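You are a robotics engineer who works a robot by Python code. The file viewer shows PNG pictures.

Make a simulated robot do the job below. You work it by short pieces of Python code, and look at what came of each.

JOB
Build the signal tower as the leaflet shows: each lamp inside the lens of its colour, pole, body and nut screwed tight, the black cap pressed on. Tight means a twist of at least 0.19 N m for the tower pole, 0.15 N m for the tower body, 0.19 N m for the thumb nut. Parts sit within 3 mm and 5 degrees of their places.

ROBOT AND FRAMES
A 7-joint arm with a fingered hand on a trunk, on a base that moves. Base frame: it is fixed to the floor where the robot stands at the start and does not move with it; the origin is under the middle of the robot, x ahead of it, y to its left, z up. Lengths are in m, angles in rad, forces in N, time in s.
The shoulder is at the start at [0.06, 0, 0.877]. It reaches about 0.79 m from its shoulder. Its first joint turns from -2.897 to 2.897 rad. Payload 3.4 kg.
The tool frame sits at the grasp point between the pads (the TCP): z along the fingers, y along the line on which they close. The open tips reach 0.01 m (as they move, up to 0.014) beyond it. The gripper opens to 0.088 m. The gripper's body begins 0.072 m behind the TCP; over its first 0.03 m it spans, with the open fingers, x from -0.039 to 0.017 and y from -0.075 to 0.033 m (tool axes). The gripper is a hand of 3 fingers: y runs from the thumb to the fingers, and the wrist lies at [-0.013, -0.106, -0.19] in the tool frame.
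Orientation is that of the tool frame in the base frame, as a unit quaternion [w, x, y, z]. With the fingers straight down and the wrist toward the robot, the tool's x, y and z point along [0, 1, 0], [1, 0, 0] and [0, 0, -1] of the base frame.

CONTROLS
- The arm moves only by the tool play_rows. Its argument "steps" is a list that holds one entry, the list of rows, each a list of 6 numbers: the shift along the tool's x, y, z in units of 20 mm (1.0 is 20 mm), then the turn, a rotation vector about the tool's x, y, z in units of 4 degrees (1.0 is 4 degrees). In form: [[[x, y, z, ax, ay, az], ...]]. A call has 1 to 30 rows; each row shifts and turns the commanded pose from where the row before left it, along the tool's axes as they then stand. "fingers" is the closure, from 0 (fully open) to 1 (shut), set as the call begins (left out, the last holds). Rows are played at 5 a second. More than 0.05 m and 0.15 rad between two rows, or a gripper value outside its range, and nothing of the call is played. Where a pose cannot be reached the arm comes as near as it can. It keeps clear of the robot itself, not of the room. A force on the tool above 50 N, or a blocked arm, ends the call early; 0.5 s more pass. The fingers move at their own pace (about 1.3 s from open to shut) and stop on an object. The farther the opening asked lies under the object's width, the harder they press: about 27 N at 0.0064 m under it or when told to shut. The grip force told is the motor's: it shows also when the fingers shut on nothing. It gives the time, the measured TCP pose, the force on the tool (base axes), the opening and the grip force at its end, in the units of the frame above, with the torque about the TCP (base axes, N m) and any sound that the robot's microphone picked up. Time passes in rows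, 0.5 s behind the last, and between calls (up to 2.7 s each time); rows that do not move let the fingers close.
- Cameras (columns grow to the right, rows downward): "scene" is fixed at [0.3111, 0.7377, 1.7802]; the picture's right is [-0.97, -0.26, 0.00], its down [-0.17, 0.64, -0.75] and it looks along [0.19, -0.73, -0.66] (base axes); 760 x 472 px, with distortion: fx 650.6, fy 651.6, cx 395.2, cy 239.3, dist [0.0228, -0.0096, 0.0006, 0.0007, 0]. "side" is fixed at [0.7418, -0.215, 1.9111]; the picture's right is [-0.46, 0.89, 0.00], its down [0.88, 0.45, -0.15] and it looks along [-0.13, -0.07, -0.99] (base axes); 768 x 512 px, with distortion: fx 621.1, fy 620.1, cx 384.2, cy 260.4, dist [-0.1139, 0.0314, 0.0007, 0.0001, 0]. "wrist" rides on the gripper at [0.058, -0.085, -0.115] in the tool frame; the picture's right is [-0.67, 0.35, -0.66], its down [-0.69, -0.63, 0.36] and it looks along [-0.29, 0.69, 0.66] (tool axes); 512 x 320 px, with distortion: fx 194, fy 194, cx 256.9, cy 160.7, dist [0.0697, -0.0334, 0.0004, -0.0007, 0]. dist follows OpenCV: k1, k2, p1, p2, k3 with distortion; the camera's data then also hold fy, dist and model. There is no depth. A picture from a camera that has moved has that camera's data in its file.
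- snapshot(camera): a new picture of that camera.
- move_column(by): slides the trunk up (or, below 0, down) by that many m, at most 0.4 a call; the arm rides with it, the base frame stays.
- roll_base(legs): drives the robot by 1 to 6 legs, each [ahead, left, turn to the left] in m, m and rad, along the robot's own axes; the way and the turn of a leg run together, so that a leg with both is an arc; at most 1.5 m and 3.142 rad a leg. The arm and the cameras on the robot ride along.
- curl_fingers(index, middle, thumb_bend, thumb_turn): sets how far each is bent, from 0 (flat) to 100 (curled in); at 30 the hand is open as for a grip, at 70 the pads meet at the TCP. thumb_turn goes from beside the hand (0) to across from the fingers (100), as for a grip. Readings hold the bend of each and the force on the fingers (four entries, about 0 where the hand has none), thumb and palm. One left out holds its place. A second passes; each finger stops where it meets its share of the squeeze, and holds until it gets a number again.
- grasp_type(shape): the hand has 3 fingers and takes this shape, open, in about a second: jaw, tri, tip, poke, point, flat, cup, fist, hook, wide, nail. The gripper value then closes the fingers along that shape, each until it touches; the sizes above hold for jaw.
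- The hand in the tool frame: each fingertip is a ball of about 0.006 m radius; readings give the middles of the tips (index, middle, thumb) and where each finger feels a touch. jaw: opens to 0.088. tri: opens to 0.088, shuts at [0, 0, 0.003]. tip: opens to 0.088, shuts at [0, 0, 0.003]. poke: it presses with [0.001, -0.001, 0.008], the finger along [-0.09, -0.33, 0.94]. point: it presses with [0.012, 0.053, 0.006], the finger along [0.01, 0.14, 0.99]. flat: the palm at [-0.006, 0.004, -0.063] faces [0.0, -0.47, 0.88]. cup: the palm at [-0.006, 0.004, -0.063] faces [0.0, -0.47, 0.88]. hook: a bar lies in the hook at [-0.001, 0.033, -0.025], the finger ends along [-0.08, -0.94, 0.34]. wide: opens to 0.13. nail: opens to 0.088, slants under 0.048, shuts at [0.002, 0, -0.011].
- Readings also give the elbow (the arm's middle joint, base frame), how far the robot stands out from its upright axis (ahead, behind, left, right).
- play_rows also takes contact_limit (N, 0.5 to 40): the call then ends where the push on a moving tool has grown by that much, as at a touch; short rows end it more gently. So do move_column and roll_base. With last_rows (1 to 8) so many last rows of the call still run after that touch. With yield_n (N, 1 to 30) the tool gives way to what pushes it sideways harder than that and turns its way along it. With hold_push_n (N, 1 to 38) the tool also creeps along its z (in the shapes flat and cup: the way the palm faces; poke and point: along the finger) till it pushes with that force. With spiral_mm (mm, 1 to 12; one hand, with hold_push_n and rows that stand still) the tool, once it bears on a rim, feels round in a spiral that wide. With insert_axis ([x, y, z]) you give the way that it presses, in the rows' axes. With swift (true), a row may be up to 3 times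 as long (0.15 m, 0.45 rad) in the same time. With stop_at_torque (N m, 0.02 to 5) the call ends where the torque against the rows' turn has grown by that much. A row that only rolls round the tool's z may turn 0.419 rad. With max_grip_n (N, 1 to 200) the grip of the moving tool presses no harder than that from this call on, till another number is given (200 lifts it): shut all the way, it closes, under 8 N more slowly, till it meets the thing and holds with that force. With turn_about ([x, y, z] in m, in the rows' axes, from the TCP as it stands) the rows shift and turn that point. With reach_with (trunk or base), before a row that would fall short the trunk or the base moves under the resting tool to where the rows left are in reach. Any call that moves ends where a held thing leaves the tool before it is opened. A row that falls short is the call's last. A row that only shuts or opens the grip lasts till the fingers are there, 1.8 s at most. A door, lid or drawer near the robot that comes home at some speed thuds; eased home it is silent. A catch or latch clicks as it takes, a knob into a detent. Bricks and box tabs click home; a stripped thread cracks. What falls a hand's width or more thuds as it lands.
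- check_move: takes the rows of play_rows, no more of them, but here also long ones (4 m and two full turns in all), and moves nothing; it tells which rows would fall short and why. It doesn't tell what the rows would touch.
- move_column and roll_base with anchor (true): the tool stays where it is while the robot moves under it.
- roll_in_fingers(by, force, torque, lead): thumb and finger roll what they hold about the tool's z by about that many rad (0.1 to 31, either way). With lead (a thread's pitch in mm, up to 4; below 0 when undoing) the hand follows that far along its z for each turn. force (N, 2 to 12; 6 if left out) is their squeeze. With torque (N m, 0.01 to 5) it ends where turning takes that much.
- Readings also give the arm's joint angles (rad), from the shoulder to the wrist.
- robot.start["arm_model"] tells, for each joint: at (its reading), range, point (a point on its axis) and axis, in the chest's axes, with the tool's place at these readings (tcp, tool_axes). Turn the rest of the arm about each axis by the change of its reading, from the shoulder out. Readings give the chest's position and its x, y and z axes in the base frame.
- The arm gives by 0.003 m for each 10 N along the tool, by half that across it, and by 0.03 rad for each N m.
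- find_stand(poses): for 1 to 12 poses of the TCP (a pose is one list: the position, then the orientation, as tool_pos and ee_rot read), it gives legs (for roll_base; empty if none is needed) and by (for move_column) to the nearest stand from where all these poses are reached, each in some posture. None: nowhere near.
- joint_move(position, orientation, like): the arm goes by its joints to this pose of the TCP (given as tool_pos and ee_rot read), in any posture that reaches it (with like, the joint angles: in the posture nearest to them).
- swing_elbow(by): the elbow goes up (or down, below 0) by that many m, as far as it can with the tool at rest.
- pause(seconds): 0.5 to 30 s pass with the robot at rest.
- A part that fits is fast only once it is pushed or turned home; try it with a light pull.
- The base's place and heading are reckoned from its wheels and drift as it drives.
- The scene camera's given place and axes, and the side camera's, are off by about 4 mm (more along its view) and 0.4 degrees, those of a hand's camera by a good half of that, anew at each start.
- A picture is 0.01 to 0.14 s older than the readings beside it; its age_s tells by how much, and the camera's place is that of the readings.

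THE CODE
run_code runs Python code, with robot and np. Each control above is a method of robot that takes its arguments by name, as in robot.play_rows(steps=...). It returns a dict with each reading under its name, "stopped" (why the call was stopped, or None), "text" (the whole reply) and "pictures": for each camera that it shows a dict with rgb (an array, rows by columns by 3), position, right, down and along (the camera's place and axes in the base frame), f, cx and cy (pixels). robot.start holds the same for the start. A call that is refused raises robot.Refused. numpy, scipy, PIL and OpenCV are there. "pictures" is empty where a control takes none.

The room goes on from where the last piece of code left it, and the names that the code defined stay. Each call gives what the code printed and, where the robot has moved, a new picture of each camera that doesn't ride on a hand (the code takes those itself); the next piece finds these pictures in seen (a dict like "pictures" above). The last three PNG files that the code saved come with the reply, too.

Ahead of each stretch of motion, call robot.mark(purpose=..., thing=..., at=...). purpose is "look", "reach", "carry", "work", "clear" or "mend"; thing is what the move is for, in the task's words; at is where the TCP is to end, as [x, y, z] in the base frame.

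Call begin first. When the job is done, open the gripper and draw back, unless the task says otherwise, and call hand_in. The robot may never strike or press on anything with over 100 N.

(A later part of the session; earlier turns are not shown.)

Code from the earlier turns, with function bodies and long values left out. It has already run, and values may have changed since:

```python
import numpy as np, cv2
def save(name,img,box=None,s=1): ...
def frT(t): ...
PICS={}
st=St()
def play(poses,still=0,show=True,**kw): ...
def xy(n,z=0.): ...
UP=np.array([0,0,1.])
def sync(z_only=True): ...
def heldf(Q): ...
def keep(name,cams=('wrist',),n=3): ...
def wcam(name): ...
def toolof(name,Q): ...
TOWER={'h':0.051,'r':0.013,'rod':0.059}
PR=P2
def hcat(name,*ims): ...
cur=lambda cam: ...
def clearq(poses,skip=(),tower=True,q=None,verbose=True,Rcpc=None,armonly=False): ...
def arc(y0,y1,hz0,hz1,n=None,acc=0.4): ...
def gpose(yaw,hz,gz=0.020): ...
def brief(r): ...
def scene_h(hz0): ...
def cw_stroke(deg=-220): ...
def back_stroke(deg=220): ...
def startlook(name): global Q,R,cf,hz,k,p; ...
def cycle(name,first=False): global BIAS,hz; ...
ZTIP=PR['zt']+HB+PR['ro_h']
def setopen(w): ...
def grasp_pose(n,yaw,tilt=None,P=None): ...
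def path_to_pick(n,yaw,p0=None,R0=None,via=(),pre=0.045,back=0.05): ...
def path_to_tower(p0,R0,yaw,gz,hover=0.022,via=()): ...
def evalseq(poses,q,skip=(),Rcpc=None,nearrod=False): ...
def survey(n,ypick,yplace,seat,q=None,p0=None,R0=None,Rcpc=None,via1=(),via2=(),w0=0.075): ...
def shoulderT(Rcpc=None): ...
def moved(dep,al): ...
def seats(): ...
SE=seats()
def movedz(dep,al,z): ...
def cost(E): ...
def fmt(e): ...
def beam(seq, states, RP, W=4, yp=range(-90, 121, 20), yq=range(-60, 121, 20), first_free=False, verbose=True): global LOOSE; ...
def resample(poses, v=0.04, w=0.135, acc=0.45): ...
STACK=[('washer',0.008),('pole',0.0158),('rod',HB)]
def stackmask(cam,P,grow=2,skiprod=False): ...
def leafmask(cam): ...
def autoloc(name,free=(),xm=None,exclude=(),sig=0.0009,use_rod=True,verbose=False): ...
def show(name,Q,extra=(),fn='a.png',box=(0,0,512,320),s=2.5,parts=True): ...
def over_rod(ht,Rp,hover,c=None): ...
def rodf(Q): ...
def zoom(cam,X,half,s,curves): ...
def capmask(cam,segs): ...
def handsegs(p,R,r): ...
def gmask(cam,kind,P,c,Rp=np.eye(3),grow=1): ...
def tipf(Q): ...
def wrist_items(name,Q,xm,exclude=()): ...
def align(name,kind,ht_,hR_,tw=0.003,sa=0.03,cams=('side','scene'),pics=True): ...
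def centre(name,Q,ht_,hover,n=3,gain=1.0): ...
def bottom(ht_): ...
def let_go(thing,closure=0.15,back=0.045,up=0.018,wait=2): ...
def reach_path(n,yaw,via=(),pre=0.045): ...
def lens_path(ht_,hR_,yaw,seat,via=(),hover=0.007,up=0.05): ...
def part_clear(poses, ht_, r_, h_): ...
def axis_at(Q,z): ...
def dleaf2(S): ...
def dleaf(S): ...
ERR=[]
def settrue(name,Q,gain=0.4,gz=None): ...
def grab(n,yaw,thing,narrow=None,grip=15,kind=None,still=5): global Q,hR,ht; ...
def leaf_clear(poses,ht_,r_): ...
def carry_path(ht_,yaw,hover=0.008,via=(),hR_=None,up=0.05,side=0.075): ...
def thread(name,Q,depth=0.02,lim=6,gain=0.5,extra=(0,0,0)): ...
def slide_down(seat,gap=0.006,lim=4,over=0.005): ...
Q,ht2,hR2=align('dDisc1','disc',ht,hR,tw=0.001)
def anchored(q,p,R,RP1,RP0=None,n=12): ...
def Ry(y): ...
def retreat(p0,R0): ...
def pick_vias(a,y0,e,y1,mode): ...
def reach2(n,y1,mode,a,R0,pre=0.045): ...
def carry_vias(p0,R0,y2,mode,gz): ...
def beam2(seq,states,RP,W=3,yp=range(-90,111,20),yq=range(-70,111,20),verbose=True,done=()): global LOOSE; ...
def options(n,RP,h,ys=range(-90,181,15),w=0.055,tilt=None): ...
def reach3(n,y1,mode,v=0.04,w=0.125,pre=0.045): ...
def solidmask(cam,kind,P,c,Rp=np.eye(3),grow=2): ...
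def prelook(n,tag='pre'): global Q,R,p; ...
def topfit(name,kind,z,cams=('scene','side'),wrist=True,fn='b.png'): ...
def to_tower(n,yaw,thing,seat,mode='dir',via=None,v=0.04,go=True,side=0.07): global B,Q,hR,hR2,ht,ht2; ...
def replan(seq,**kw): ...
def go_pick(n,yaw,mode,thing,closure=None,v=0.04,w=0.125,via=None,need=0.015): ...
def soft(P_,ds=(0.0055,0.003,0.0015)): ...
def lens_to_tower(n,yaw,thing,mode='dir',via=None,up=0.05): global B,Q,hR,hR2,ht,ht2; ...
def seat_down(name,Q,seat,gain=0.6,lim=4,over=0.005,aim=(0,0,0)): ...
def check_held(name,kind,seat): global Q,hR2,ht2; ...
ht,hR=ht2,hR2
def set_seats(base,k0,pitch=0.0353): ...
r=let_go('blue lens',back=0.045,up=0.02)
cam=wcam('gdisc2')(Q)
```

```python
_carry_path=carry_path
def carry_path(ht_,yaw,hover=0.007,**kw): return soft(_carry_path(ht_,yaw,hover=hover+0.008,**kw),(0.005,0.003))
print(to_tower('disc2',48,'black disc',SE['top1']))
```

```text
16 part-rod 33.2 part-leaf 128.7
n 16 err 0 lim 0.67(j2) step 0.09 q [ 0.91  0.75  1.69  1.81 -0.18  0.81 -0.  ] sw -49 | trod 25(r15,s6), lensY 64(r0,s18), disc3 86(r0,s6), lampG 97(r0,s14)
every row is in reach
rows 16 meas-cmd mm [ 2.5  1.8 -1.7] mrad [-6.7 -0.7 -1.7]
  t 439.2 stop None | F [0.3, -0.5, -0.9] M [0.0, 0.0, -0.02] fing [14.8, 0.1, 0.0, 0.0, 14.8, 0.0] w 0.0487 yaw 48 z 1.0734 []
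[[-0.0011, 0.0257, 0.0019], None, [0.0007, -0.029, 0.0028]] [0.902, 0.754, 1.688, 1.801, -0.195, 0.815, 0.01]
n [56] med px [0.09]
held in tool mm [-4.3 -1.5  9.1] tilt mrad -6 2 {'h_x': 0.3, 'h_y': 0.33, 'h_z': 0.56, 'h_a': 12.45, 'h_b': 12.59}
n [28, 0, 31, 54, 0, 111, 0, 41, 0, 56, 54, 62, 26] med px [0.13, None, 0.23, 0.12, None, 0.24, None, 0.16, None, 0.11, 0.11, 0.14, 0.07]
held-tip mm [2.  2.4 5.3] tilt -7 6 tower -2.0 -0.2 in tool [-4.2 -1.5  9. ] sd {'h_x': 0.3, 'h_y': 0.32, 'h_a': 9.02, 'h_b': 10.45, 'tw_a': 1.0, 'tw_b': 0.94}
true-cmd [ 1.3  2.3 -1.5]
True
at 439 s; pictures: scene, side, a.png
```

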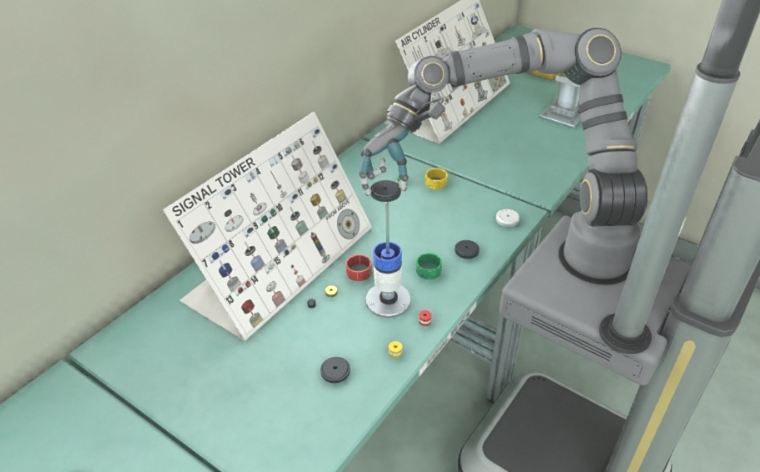

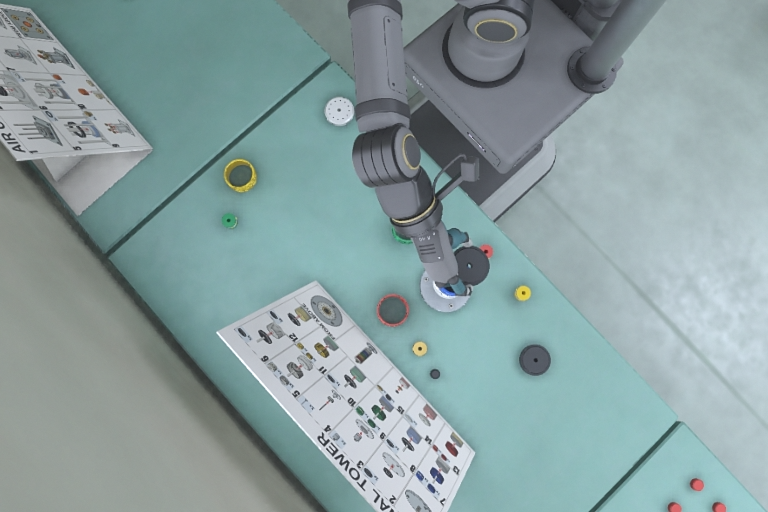

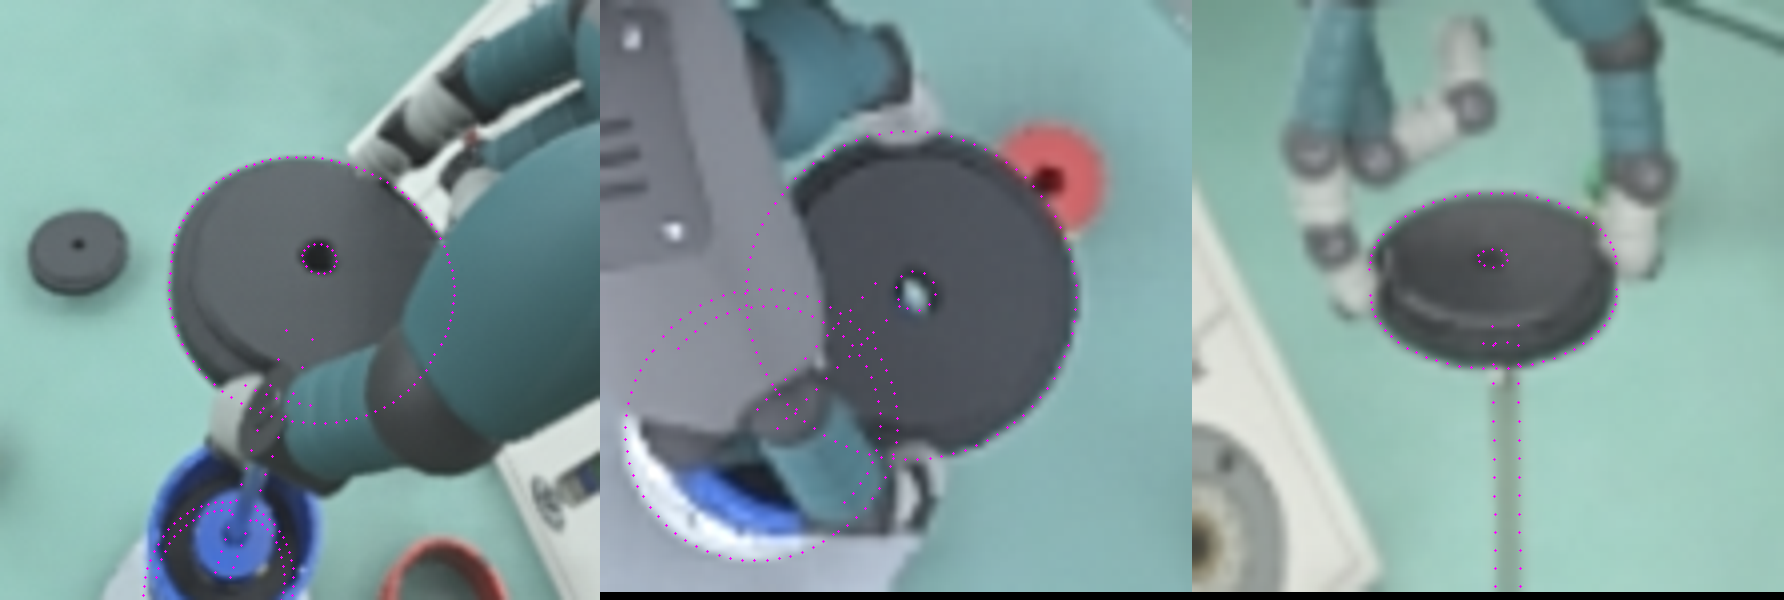

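```python
def thread(name,Q,depth=0.02,lim=6,gain=0.5,extra=(0,0,0)):
    p,R=toolof(name,Q); e=p-st.cp; off=heldf(Q)[0]-tipf(Q); H=off[2]
    d=-(off-(1-gain)*e); d[2]=0; d+=np.array(extra)
    settrue(name,Q,gain=gain); print('  shift',np.round(d*1e3,1))
    zs=[H*0.12,H*0.35,H*0.65]
    while zs[-1]<H+depth: zs.append(zs[-1]+(0.0022 if zs[-1]<H+0.005 else 0.0045))
    P_=[(st.cp+d*(0.75 if i==0 else 1)-UP*z,st.cR) for i,z in enumerate(zs)]
    r=play(P_,contact_limit=lim,show=False); brief(r)
    if r['stopped']: sync()
    print('  bottom-tip %.1f'%((bottom(ht)+PR['zt']-ZTIP)*1e3),r.get('touch')); return r
ht,hR=ht2,hR2
r=thread('odisc2',Q,depth=0.014,gain=0.7)
if r['stopped'] is None:
    r=slide_down(SE['top1']); off=check_held('ddisc2','disc',SE['top1'])
else: off=check_held('tdisc2','disc',ZTIP-PR['zt'])
```

```text
true-cmd [ 1.3  2.3 -1.5] [-7.1  1.7 -3.2]
  shift [-1.6 -1.6  0. ]
rows 9 meas-cmd mm [ 1.4  0.7 -1.2] mrad [-5.4  1.6 -1.5]
  t 441.5 stop None | F [1.1, 0.5, -0.1] M [0.0, -0.01, 0.0] fing [14.6, 0.1, 0.0, 0.0, 14.8, 0.1] w 0.0486 yaw 48 z 1.0516 []
  bottom-tip -15.5 [[-0.0009, 0.0262, 0.0027], None, [0.0, -0.0302, 0.0025]]
rows 8 meas-cmd mm [-0.5 -1.  -1.7] mrad [-2.3  2.  -0.1]
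  t 443.5 stop None | F [-1.4, 0.3, 0.4] M [-0.02, 0.0, 0.03] fing [14.9, 0.0, 0.1, 0.0, 14.9, 0.0] w 0.0481 yaw 48 z 0.9341 []
rows 8 meas-cmd mm [ 0.7 -0.9  4.2] mrad [-2.1 -2.6  0.5]
  t 445.5 stop stopped in row 7: the force on the tool changed by as much as was asked; the commanded pose now lies on the row's line, as far along as the tool got | F [0.1, -0.6, 2.0] M [-0.01, -0.03, 0.03] fing [14.9, 0.1, 0.0, 0.0, 15.1, 0.0] w 0.0477 yaw 48 z 0.929 []
  bottom 137.6 seat 138.4 [[-0.0003, 0.0255, 0.0032], None, [-0.0004, -0.0286, 0.0019]]
n [51] med px [0.12]
held in tool mm [-4.1 -1.6  8.9] tilt mrad 17 -7 {'h_x': 0.36, 'h_y': 0.4, 'h_z': 0.66, 'h_a': 17.76, 'h_b': 17.09}
n [52, 0, 56, 68, 9, 156, 0, 58, 57, 49, 48, 50, 11] med px [0.32, None, 0.16, 0.11, 0.09, 0.13, None, 0.53, 0.18, 0.1, 0.11, 0.11, 0.06]
held-tip mm [   0.    -0.4 -138.4] tilt 15 -2 tower -1.8 0.1 in tool [-4.  -1.8  8.5] sd {'h_x': 0.23, 'h_y': 0.22, 'h_a': 12.2, 'h_b': 13.68, 'tw_a': 0.91, 'tw_b': 0.94}
off seat [ 0.  -0.2  0.1]
at 445 s; pictures: scene, side, a.png
```

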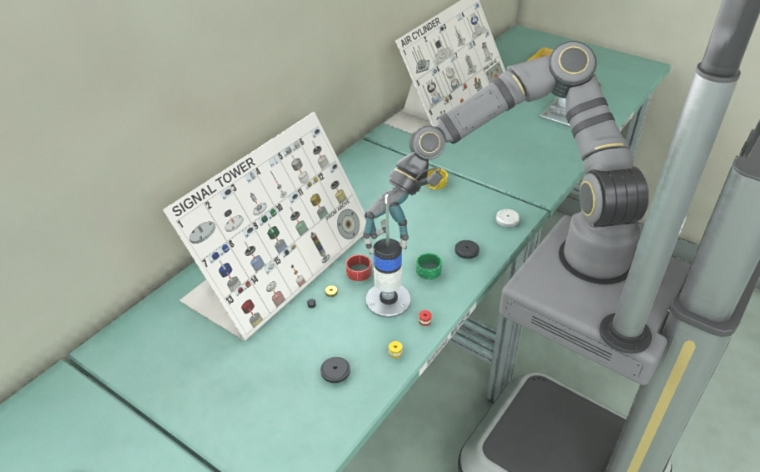

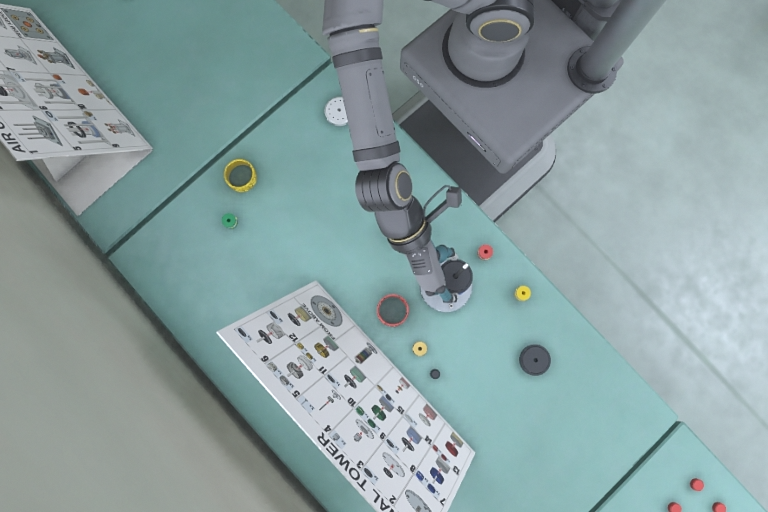

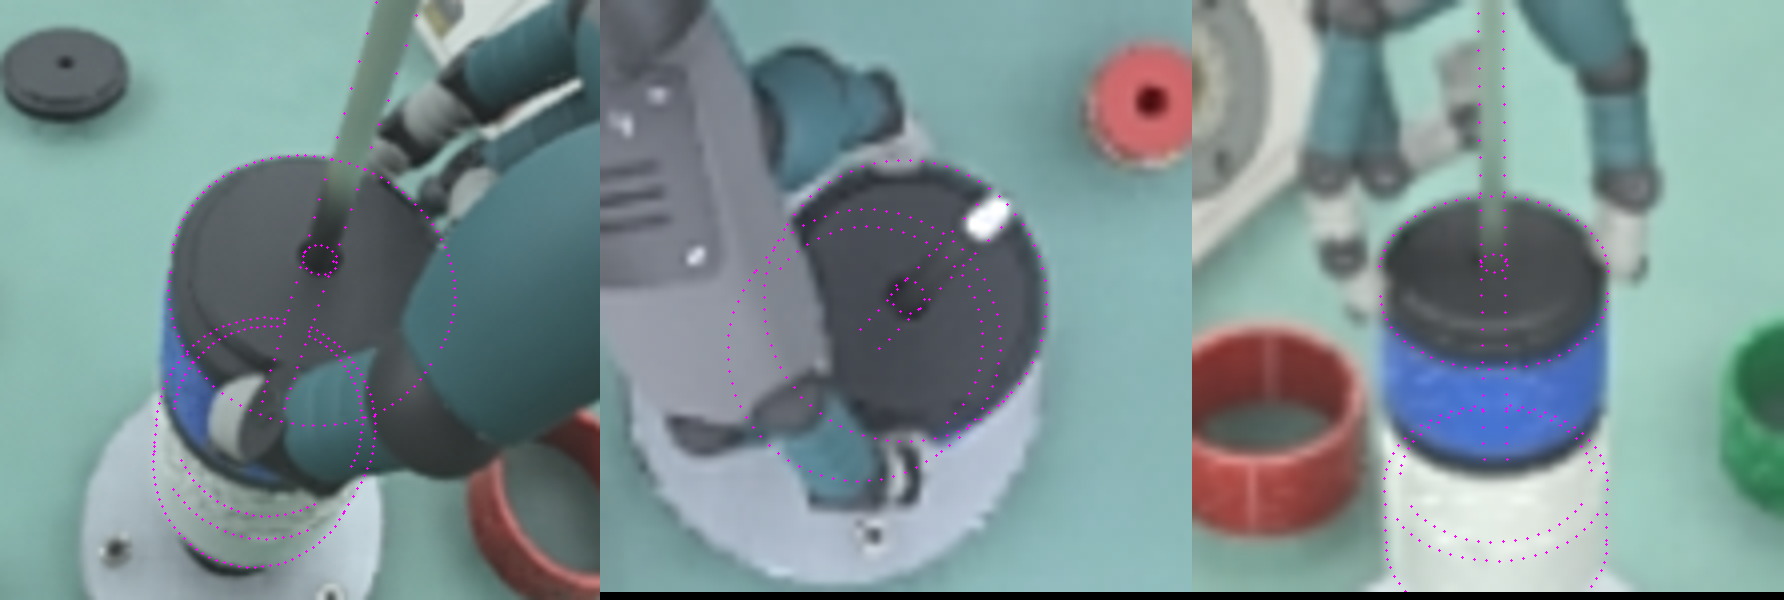

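```python
settrue('ddisc2',Q,gz=0.7); STACK.append(('disc',0.1385)); TOWER['h']=0.151
r=let_go('black disc',back=0.045,up=0.02)
keep('c_disc2',cams=('wrist','side','scene'),n=3); _=topfit('c_disc2','disc',0.1385)
setopen(0.06)
for y in (-40,-30,-20,-10,0):
    A=reach3('lampG',y,'dir'); g,Rg=grasp_pose('lampG',y); print(y,end=' '); qs=clearq(A[1:]+[(g,Rg)],skip=('lampG',))
```

```text
true-cmd [ 0.4 -0.1  0.3] [-4.1 -0.4 -1.6]
rows 6 meas-cmd mm [ 0.1 -0.1 -0.9] mrad [-0.7 -2.4  1.1]
  t 448.0 stop None | F [0.3, 0.2, 0.3] M [0.01, 0.03, -0.01] fing [0.0, 0.0, 0.0, 0.0, 0.0, 0.1] w 0.0751 yaw 48 z 0.9483 []
n [88, 56, 68] med px [0.08, 0.21, 0.2]
disc off seat [-0.5 -0.4  0.1] z 138.6 tilt -1 0 {'h_x': 0.11, 'h_y': 0.14, 'h_z': 0.21, 'h_a': 9.71, 'h_b': 12.07}
-40 n 15 err 0 lim 0.52(j4) step 0.17 q [ 0.59  0.85  0.38  1.78  0.02 -0.24  0.4 ] sw -16 | lensY 27(r14,s9), tower 51(r0,s6), leaf 66(r6,s0), trod 75(r0,s6)
-30 n 14 err 0 lim 0.57(j4) step 0.12 q [ 0.82  0.96  0.6   1.71 -0.2  -0.12  0.29] sw -28 | lensY 22(r13,s9), tower 54(r0,s6), leaf 63(r5,s0), trod 78(r0,s6)
-20 n 12 err 0 lim 0.61(j4) step 0.12 q [ 0.98  1.1   0.8   1.61 -0.34  0.06  0.12] sw -40 | lensY 17(r11,s9), tower 61(r0,s0), leaf 61(r4,s0), trod 85(r0,s0)
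-10 n 12 err 0 lim 0.64(j4) step 0.11 q [ 1.06  1.25  0.94  1.49 -0.4   0.27 -0.08] sw -51 | lensY 14(r11,s9), tower 60(r0,s0), leaf 61(r4,s0), trod 85(r0,s0)
0 n 12 err 0 lim 0.66(j4) step 0.11 q [ 1.06  1.37  1.04  1.34 -0.42  0.49 -0.28] sw -59 | lensY 13(r11,s9), tower 59(r0,s0), leaf 60(r4,s1), trod 84(r0,s0)
at 448 s; pictures: scene, side, b.png
```

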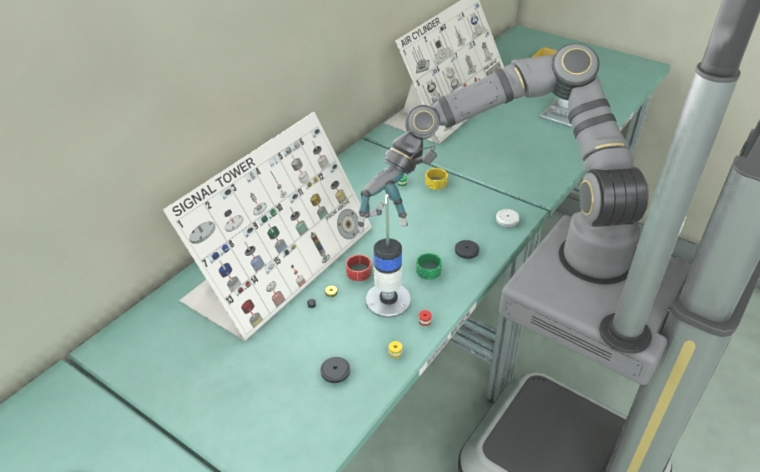

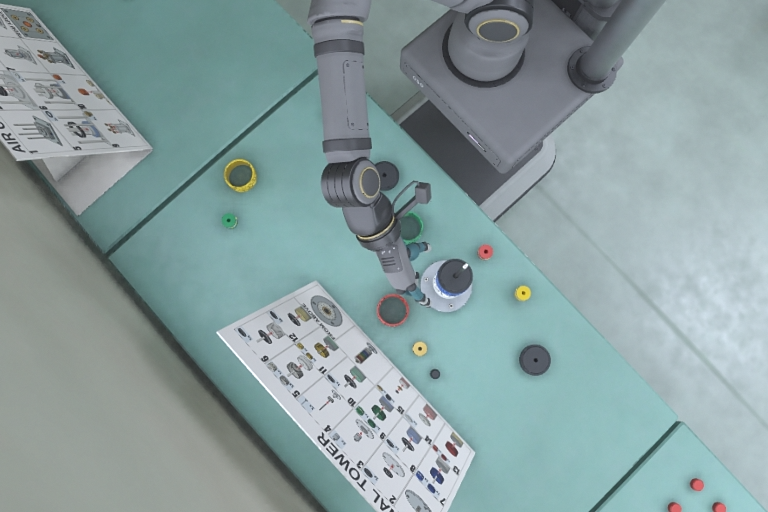

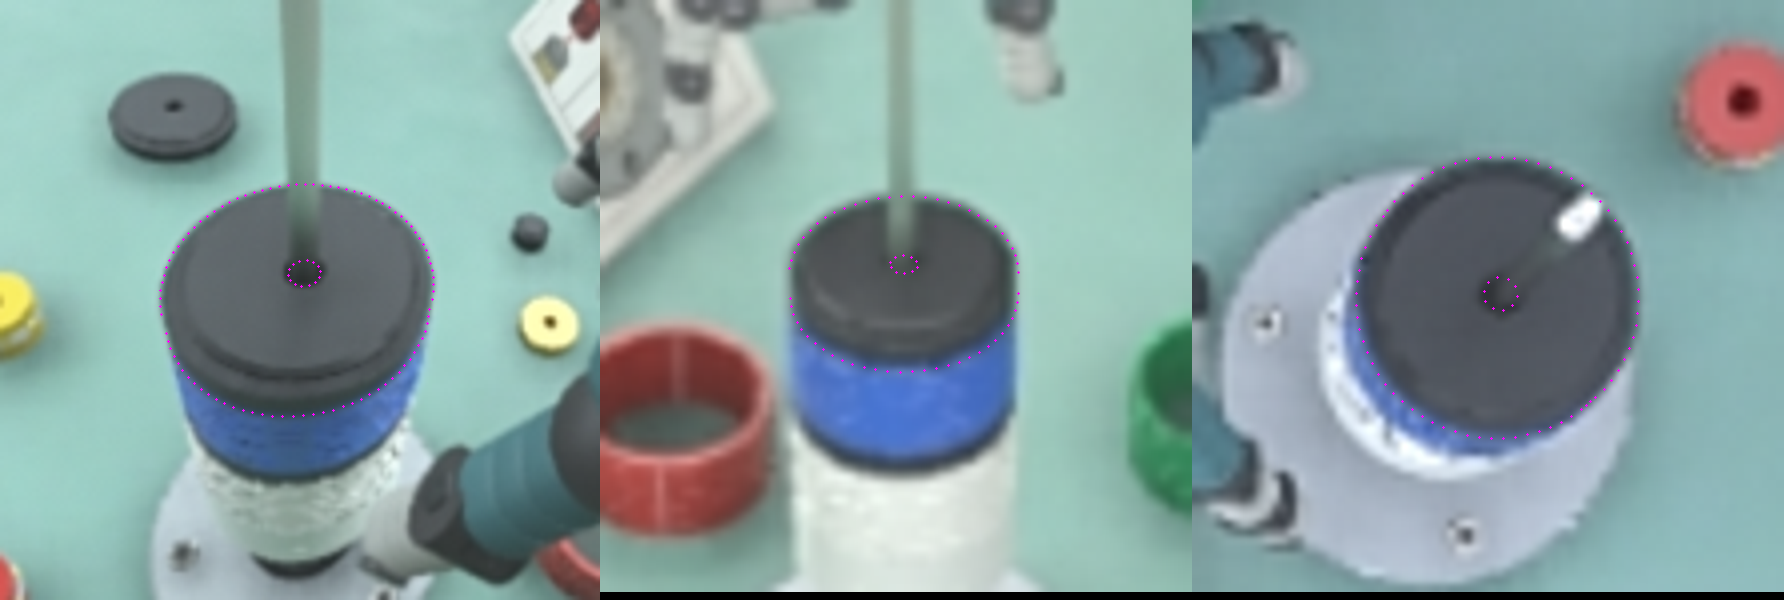

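```python
set_seats(0.1491,2,pitch=0.0355); print({k:round(v*1e3,1) for k,v in SE.items()})
ok=go_pick('lampG',-28,'dir','green lamp',closure=0.33); print(ok)
```

```text
{'lampW': 80.7, 'lensW': 78.0, 'top0': 101.9, 'lampB': 115.8, 'lensB': 113.6, 'top1': 138.4, 'lampG': 151.3, 'lensG': 149.1, 'top2': 173.9, 'lampY': 186.8, 'lensY': 184.6, 'top3': 209.4, 'lampR': 222.3, 'lensR': 220.1, 'top4': 244.9}
n13 lim 0.58 st 0.12 20:lensY q pre [ 0.88  0.86  0.68  1.73 -0.2  -0.01  0.29]
every row is in reach
rows 13 meas-cmd mm [ 2.4 -1.9  0.3] mrad [ 0.4 -2.1  2.6]
  t 451.2 stop None | F [-0.5, 0.6, -0.2] M [0.02, -0.03, 0.02] fing [0.0, 0.0, 0.1, 0.1, 0.0, 0.0] w 0.0613 yaw -28 z 0.8403 []
[0.883, 0.878, 0.688, 1.705, -0.166, 0.003, 0.251]
  fit {'lensY': (126, 0.19), 'lampG': (35, 0.35)}
  lampG shift mm [-0.2 -0.6  0. ]
true-cmd [ 2.8 -2.5  0.1] [ 1.6 -2.7  2.4]
True
at 451 s; pictures: scene, side, a.png
```

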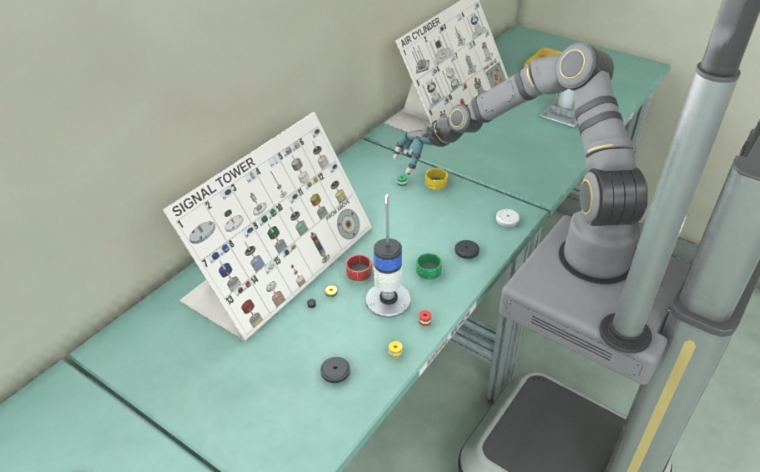

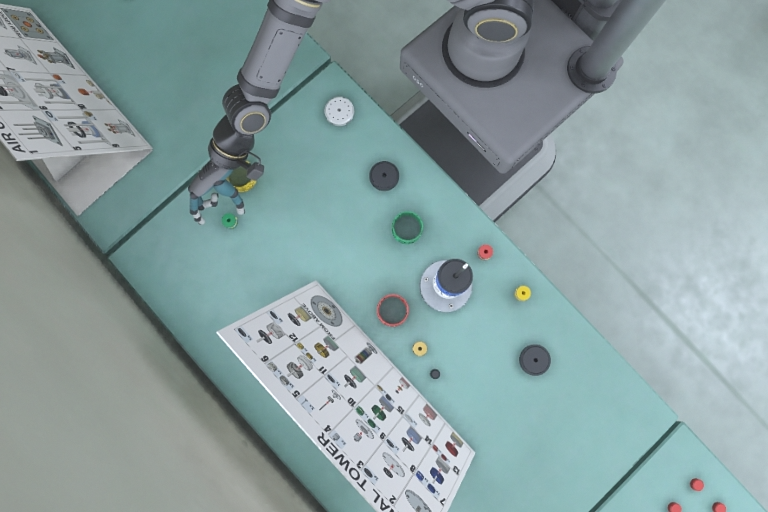

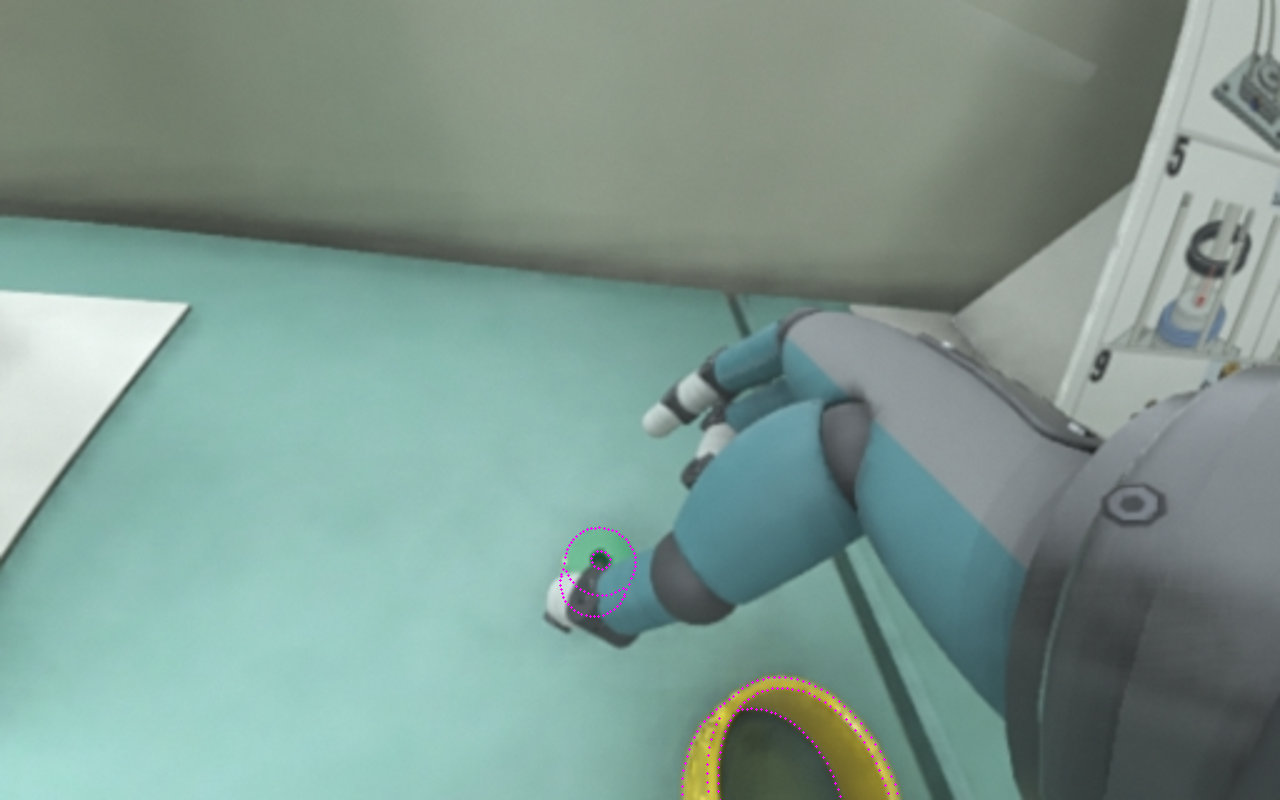

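```python
st.cp=st.cp+0.25*ERR[-1][1]
print(grab('lampG',-28,'green lamp',narrow=0.5,still=4))
```

```text
rows 6 meas-cmd mm [-2.3  0.3 -1.1] mrad [ 3.2 -2.5  0.4]
  t 452.8 stop None | F [0.0, 0.1, -0.3] M [-0.05, 0.0, 0.03] fing [0.1, 0.0, 0.1, 0.1, 0.0, 0.0] w 0.0437 yaw -28 z 0.7939 []
  grasp err mm [ 1.3 -1.   0.3] part moved [ 0.1 -0.6  0. ] (100, 0.29)
true-cmd [-1.3  0.3 -0.3] [ 2.9 -1.7  0.9]
rows 5 meas-cmd mm [-1.4  1.1  0.5] mrad [ 2.1 -1.9  0.1]
  t 454.9 stop None | F [-0.1, 0.3, -0.4] M [0.0, 0.0, 0.01] fing [13.3, 0.0, 0.0, 0.1, 13.4, 0.0] w 0.0195 yaw -28 z 0.7956 []
  touch [[0.0003, 0.0116, 0.0028], None, [-0.001, -0.0148, 0.0023]]
n [59] med px [0.34]
held in tool mm [-6.4 -1.8 12.2] tilt mrad -17 10 {'h_x': 0.54, 'h_y': 0.36, 'h_z': 0.45, 'h_a': 16.37, 'h_b': 23.43}
true-cmd [-1.1  0.9 -0. ] [ 1.6 -0.8  0.3]
True
at 455 s; pictures: scene, side, a.png
```

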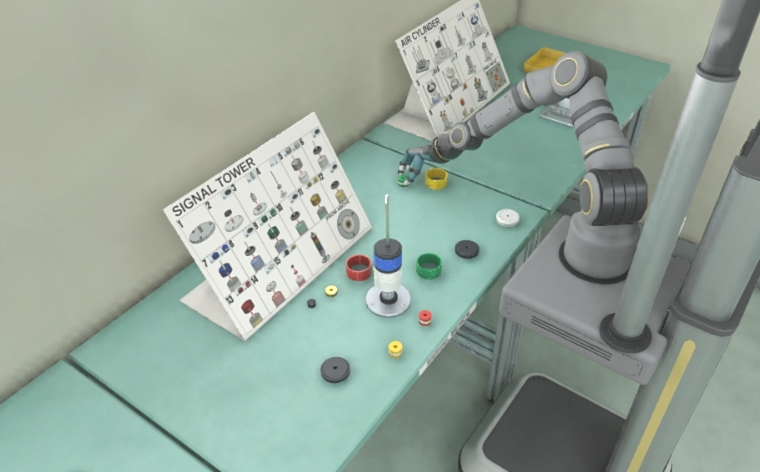

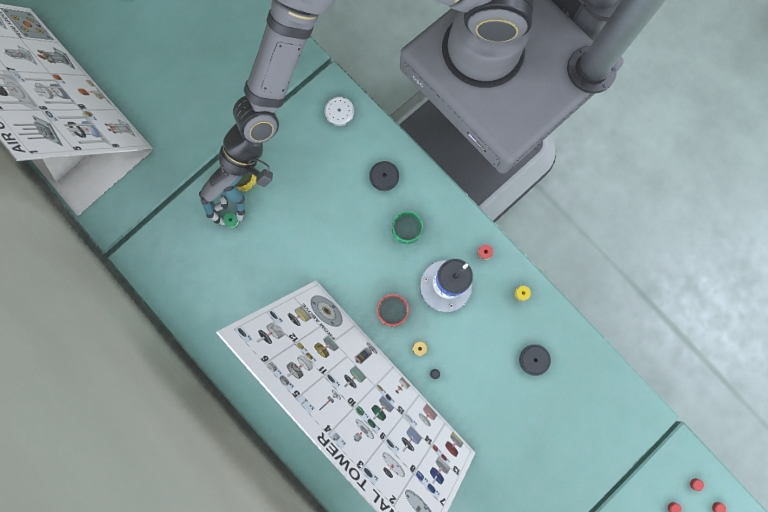

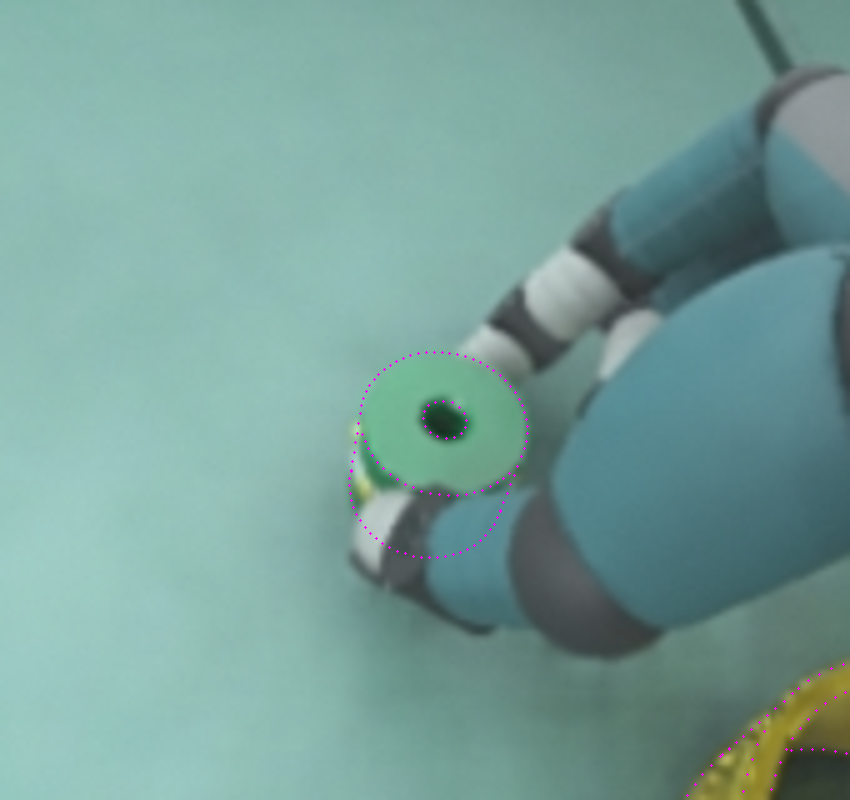

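```python
print(to_tower('lampG',60,'green lamp',SE['lampG']))
```

```text
20 part-rod 33.1 part-leaf 108.8
n 20 err 0 lim 0.71(j4) step 0.13 q [ 0.76  0.83  1.62  1.66 -0.17  1.   -0.17] sw -55 | trod 16(r19,s6), lensY 32(r0,s9), leaf 104(r7,s3), tower 137(r19,s0)
every row is in reach
rows 20 meas-cmd mm [ 2.   0.4 -0.1] mrad [-3.8  6.1 -3.1]
  t 459.5 stop None | F [-1.0, 0.7, 0.1] M [0.0, -0.01, 0.02] fing [13.1, 0.0, 0.0, 0.0, 13.1, 0.0] w 0.0192 yaw 60 z 1.079 []
[[-0.0003, 0.0112, 0.0033], None, [-0.0002, -0.0133, 0.0016]] [0.757, 0.845, 1.627, 1.642, -0.197, 1.011, -0.148]
n [59] med px [0.15]
held in tool mm [-6.5 -1.4 12.8] tilt mrad -2 6 {'h_x': 0.35, 'h_y': 0.45, 'h_z': 0.6, 'h_a': 16.4, 'h_b': 13.39}
n [34, 21, 37, 56, 0, 88, 0, 46, 6, 59, 31, 39, 24] med px [0.28, 0.31, 0.24, 0.1, None, 0.18, None, 0.24, 0.41, 0.16, 0.17, 0.18, 0.04]
held-tip mm [-0.1  0.8  6.9] tilt -6 6 tower -1.9 -0.1 in tool [-6.3 -1.7 12.4] sd {'h_x': 0.35, 'h_y': 0.4, 'h_a': 14.67, 'h_b': 12.55, 'tw_a': 0.98, 'tw_b': 0.93}
true-cmd [0.  0.6 0.1]
True
at 459 s; pictures: scene, side, a.png
```

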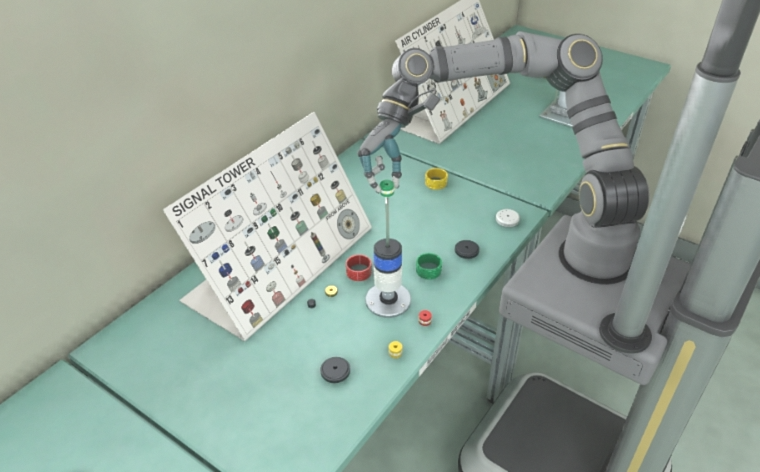

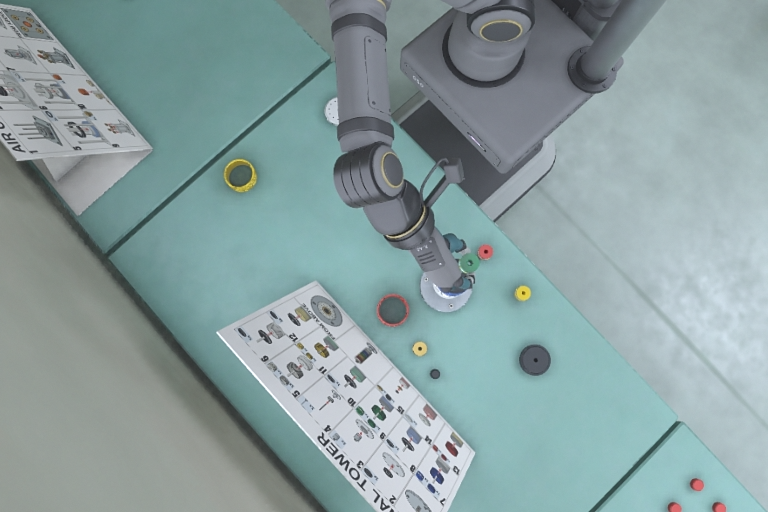

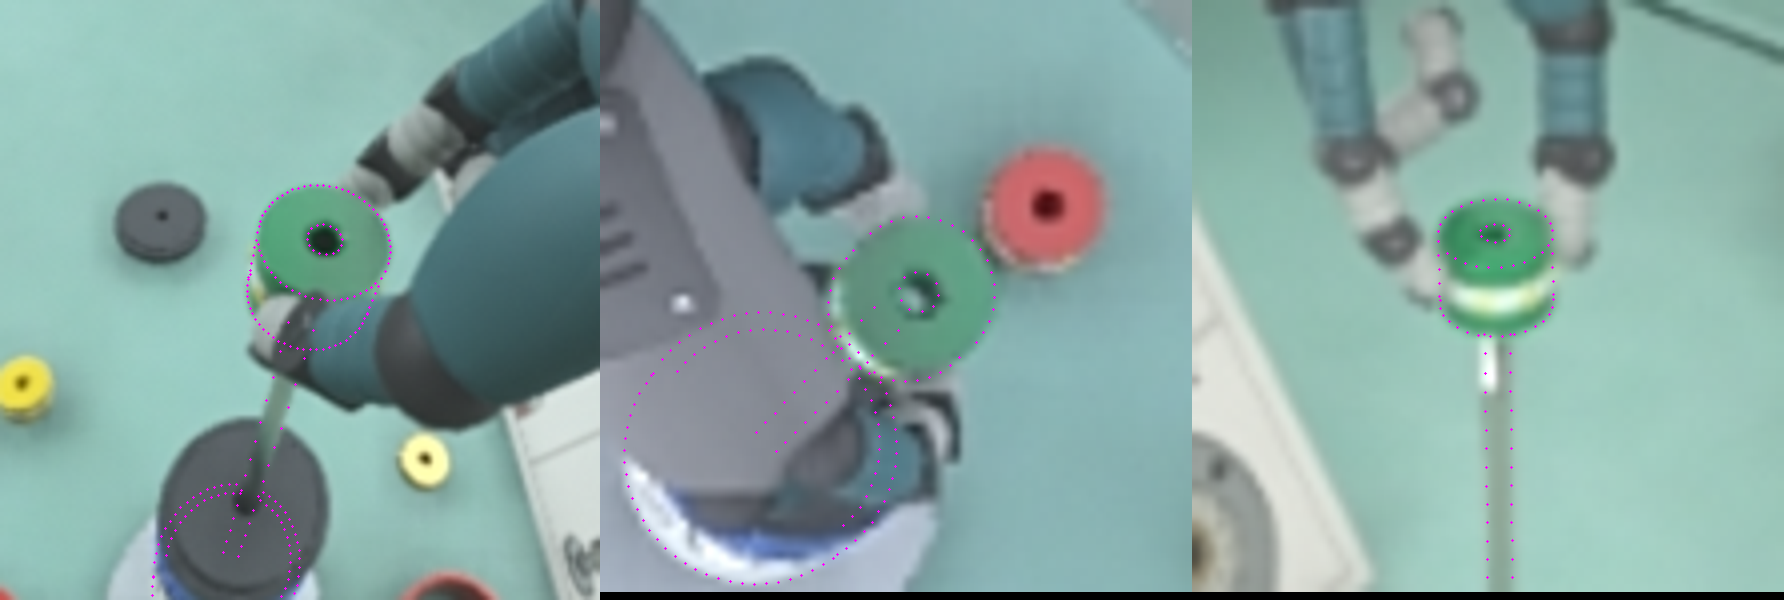

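```python
ht,hR=ht2,hR2
r=thread('olampG',Q,depth=0.016,gain=0.55)
if r['stopped'] is None:
    r=slide_down(SE['lampG']); keep('dlampG',n=2); save('a.png',PICS['dlampG']['wrist']['rgb'],box=(130,90,350,290),s=4)
else: off=check_held('tlampG','lamp',ZTIP-PR['zt'])
```

```text
true-cmd [0.  0.6 0.1] [-5.   6.  -3.8]
  shift [ 0.1 -0.5  0. ]
rows 10 meas-cmd mm [ 0.4  1.  -0. ] mrad [-2.   4.  -1.8]
  t 461.9 stop None | F [-0.5, -0.5, 0.3] M [-0.02, 0.05, 0.01] fing [13.8, 0.1, 0.0, 0.0, 14.4, 0.0] w 0.0191 yaw 60 z 1.0523 []
  bottom-tip -19.9 [[0.0003, 0.0109, 0.0033], None, [-0.0008, -0.0142, 0.0022]]
rows 7 meas-cmd mm [-0.1 -0.5 -1.7] mrad [-2.   4.  -1.8]
  t 463.7 stop None | F [0.4, -0.6, 0.4] M [-0.03, -0.01, -0.01] fing [14.2, 0.1, 0.0, 0.1, 14.1, 0.0] w 0.0191 yaw 60 z 0.9509 []
rows 8 meas-cmd mm [-0.3  1.   6. ] mrad [-4.1  2.8  0.2]
  t 465.6 stop stopped in row 7: the force on the tool changed by as much as was asked; the commanded pose now lies on the row's line, as far along as the tool got | F [-1.3, 0.0, 1.5] M [0.03, -0.02, -0.02] fing [14.3, 0.0, 0.1, 0.1, 14.6, 0.0] w 0.0191 yaw 60 z 0.9476 []
  bottom 152.3 seat 151.3 [[0.0001, 0.011, 0.003], None, [0.0001, -0.0133, 0.002]]
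at 466 s; pictures: scene, side, a.png
```

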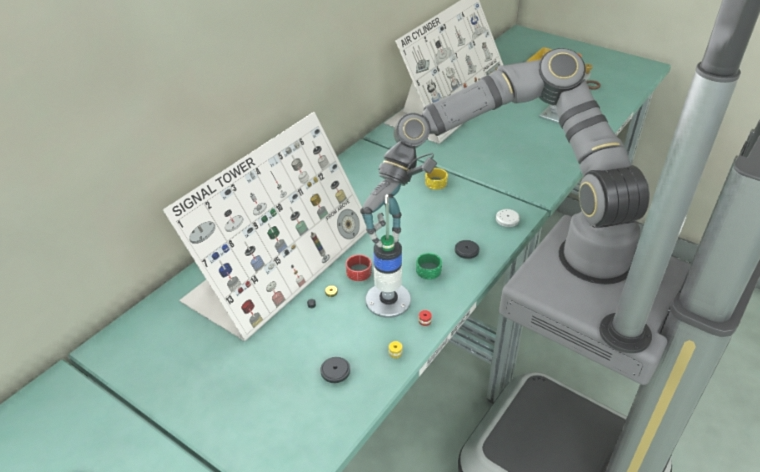

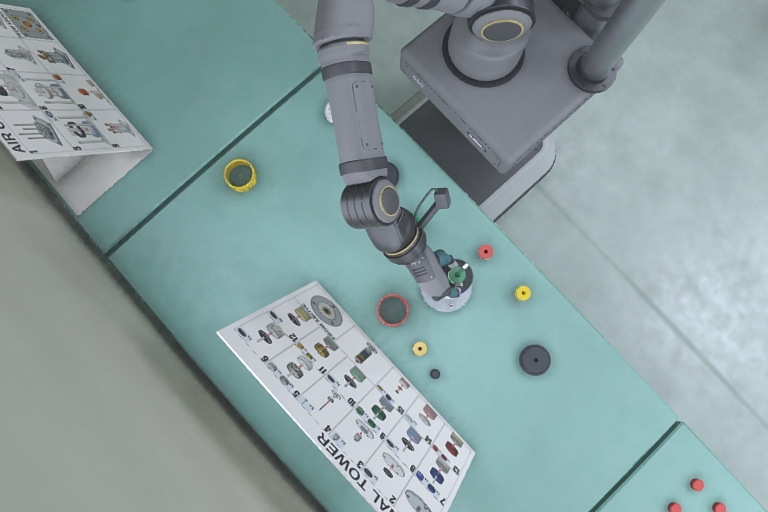

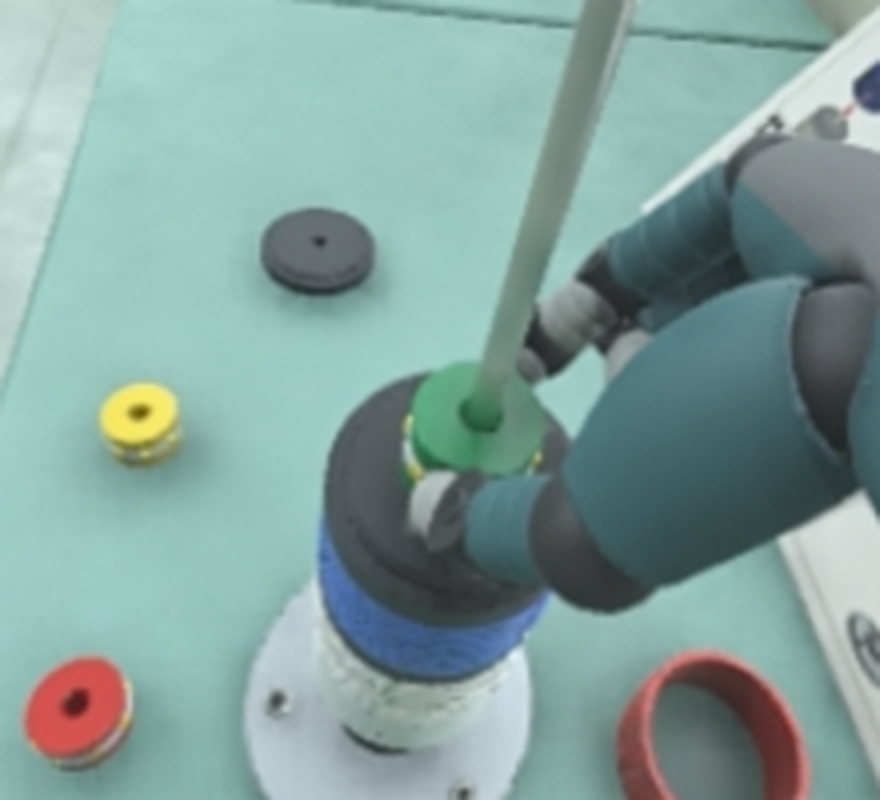

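```python
STACK.append(('lamp',0.1515)); TOWER['h']=0.171
r=let_go('green lamp',back=0.05,up=0.012)
setopen(0.078)
for y in (50,60,70,80):
    for nm,via in (('dir',[]),('v',[(frT([0.195,0.385,0.925]),Ry((60+y)/2))])):
        A=reach_path('lensG',y,via=via); g,Rg=grasp_pose('lensG',y); print(y,nm,end=' '); qs=clearq(A[1:]+[(g,Rg)],skip=('lensG',))
```

```text
rows 6 meas-cmd mm [-0.3 -0.7 -0.9] mrad [-2.8  2.2 -2. ]
  t 468.5 stop None | F [0.0, 0.9, -0.1] M [-0.02, 0.0, 0.01] fing [0.0, 0.0, 0.0, 0.1, 0.1, 0.0] w 0.0772 yaw 60 z 0.9587 []
50 dir n 6 err 0 lim 0.40(j4) step 0.20 q [ 1.09  1.23  1.13  2.13 -0.5   0.49 -0.53] sw -61 | tower 17(r0,s0), disc3 33(r5,s7), trod 42(r0,s0), lensR 65(r5,s3)
50 v n 7 err 0 lim 0.40(j4) step 0.14 q [ 1.09  1.23  1.13  2.13 -0.49  0.49 -0.53] sw -61 | disc3 33(r6,s7), tower 39(r0,s0), trod 64(r0,s0), lensR 65(r6,s3)
60 dir n 6 err 0 lim 0.51(j4) step 0.16 q [ 1.03  1.29  1.15  2.01 -0.5   0.67 -0.63] sw -64 | tower 14(r0,s0), disc3 32(r5,s6), trod 39(r0,s0), lensR 62(r5,s3)
60 v n 7 err 0 lim 0.51(j4) step 0.12 q [ 1.03  1.29  1.15  2.01 -0.5   0.67 -0.63] sw -64 | disc3 32(r6,s6), tower 37(r0,s0), lensR 62(r6,s3), trod 62(r0,s0)
70 dir n 6 err 0 lim 0.62(j4) step 0.12 q [ 0.95  1.34  1.17  1.9  -0.51  0.84 -0.73] sw -66 | tower 11(r0,s0), disc3 31(r5,s6), trod 36(r0,s0), lensR 61(r5,s3)
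70 v n 7 err 0 lim 0.62(j4) step 0.11 q [ 0.95  1.34  1.17  1.9  -0.51  0.84 -0.73] sw -66 | disc3 31(r6,s6), tower 35(r0,s0), trod 60(r0,s0), lensR 61(r6,s3)
80 dir n 6 err 0 lim 0.68(j2) step 0.13 q [ 0.87  1.38  1.18  1.79 -0.52  1.   -0.82] sw -68 | tower 9(r0,s0), disc3 32(r5,s6), trod 34(r0,s0), lensR 63(r5,s3)
80 v n 7 err 0 lim 0.68(j2) step 0.14 q [ 0.87  1.38  1.18  1.79 -0.52  1.   -0.82] sw -68 | disc3 32(r6,s6), tower 33(r0,s0), trod 58(r0,s0), lensR 63(r6,s3)
at 468 s; pictures: scene, side
```

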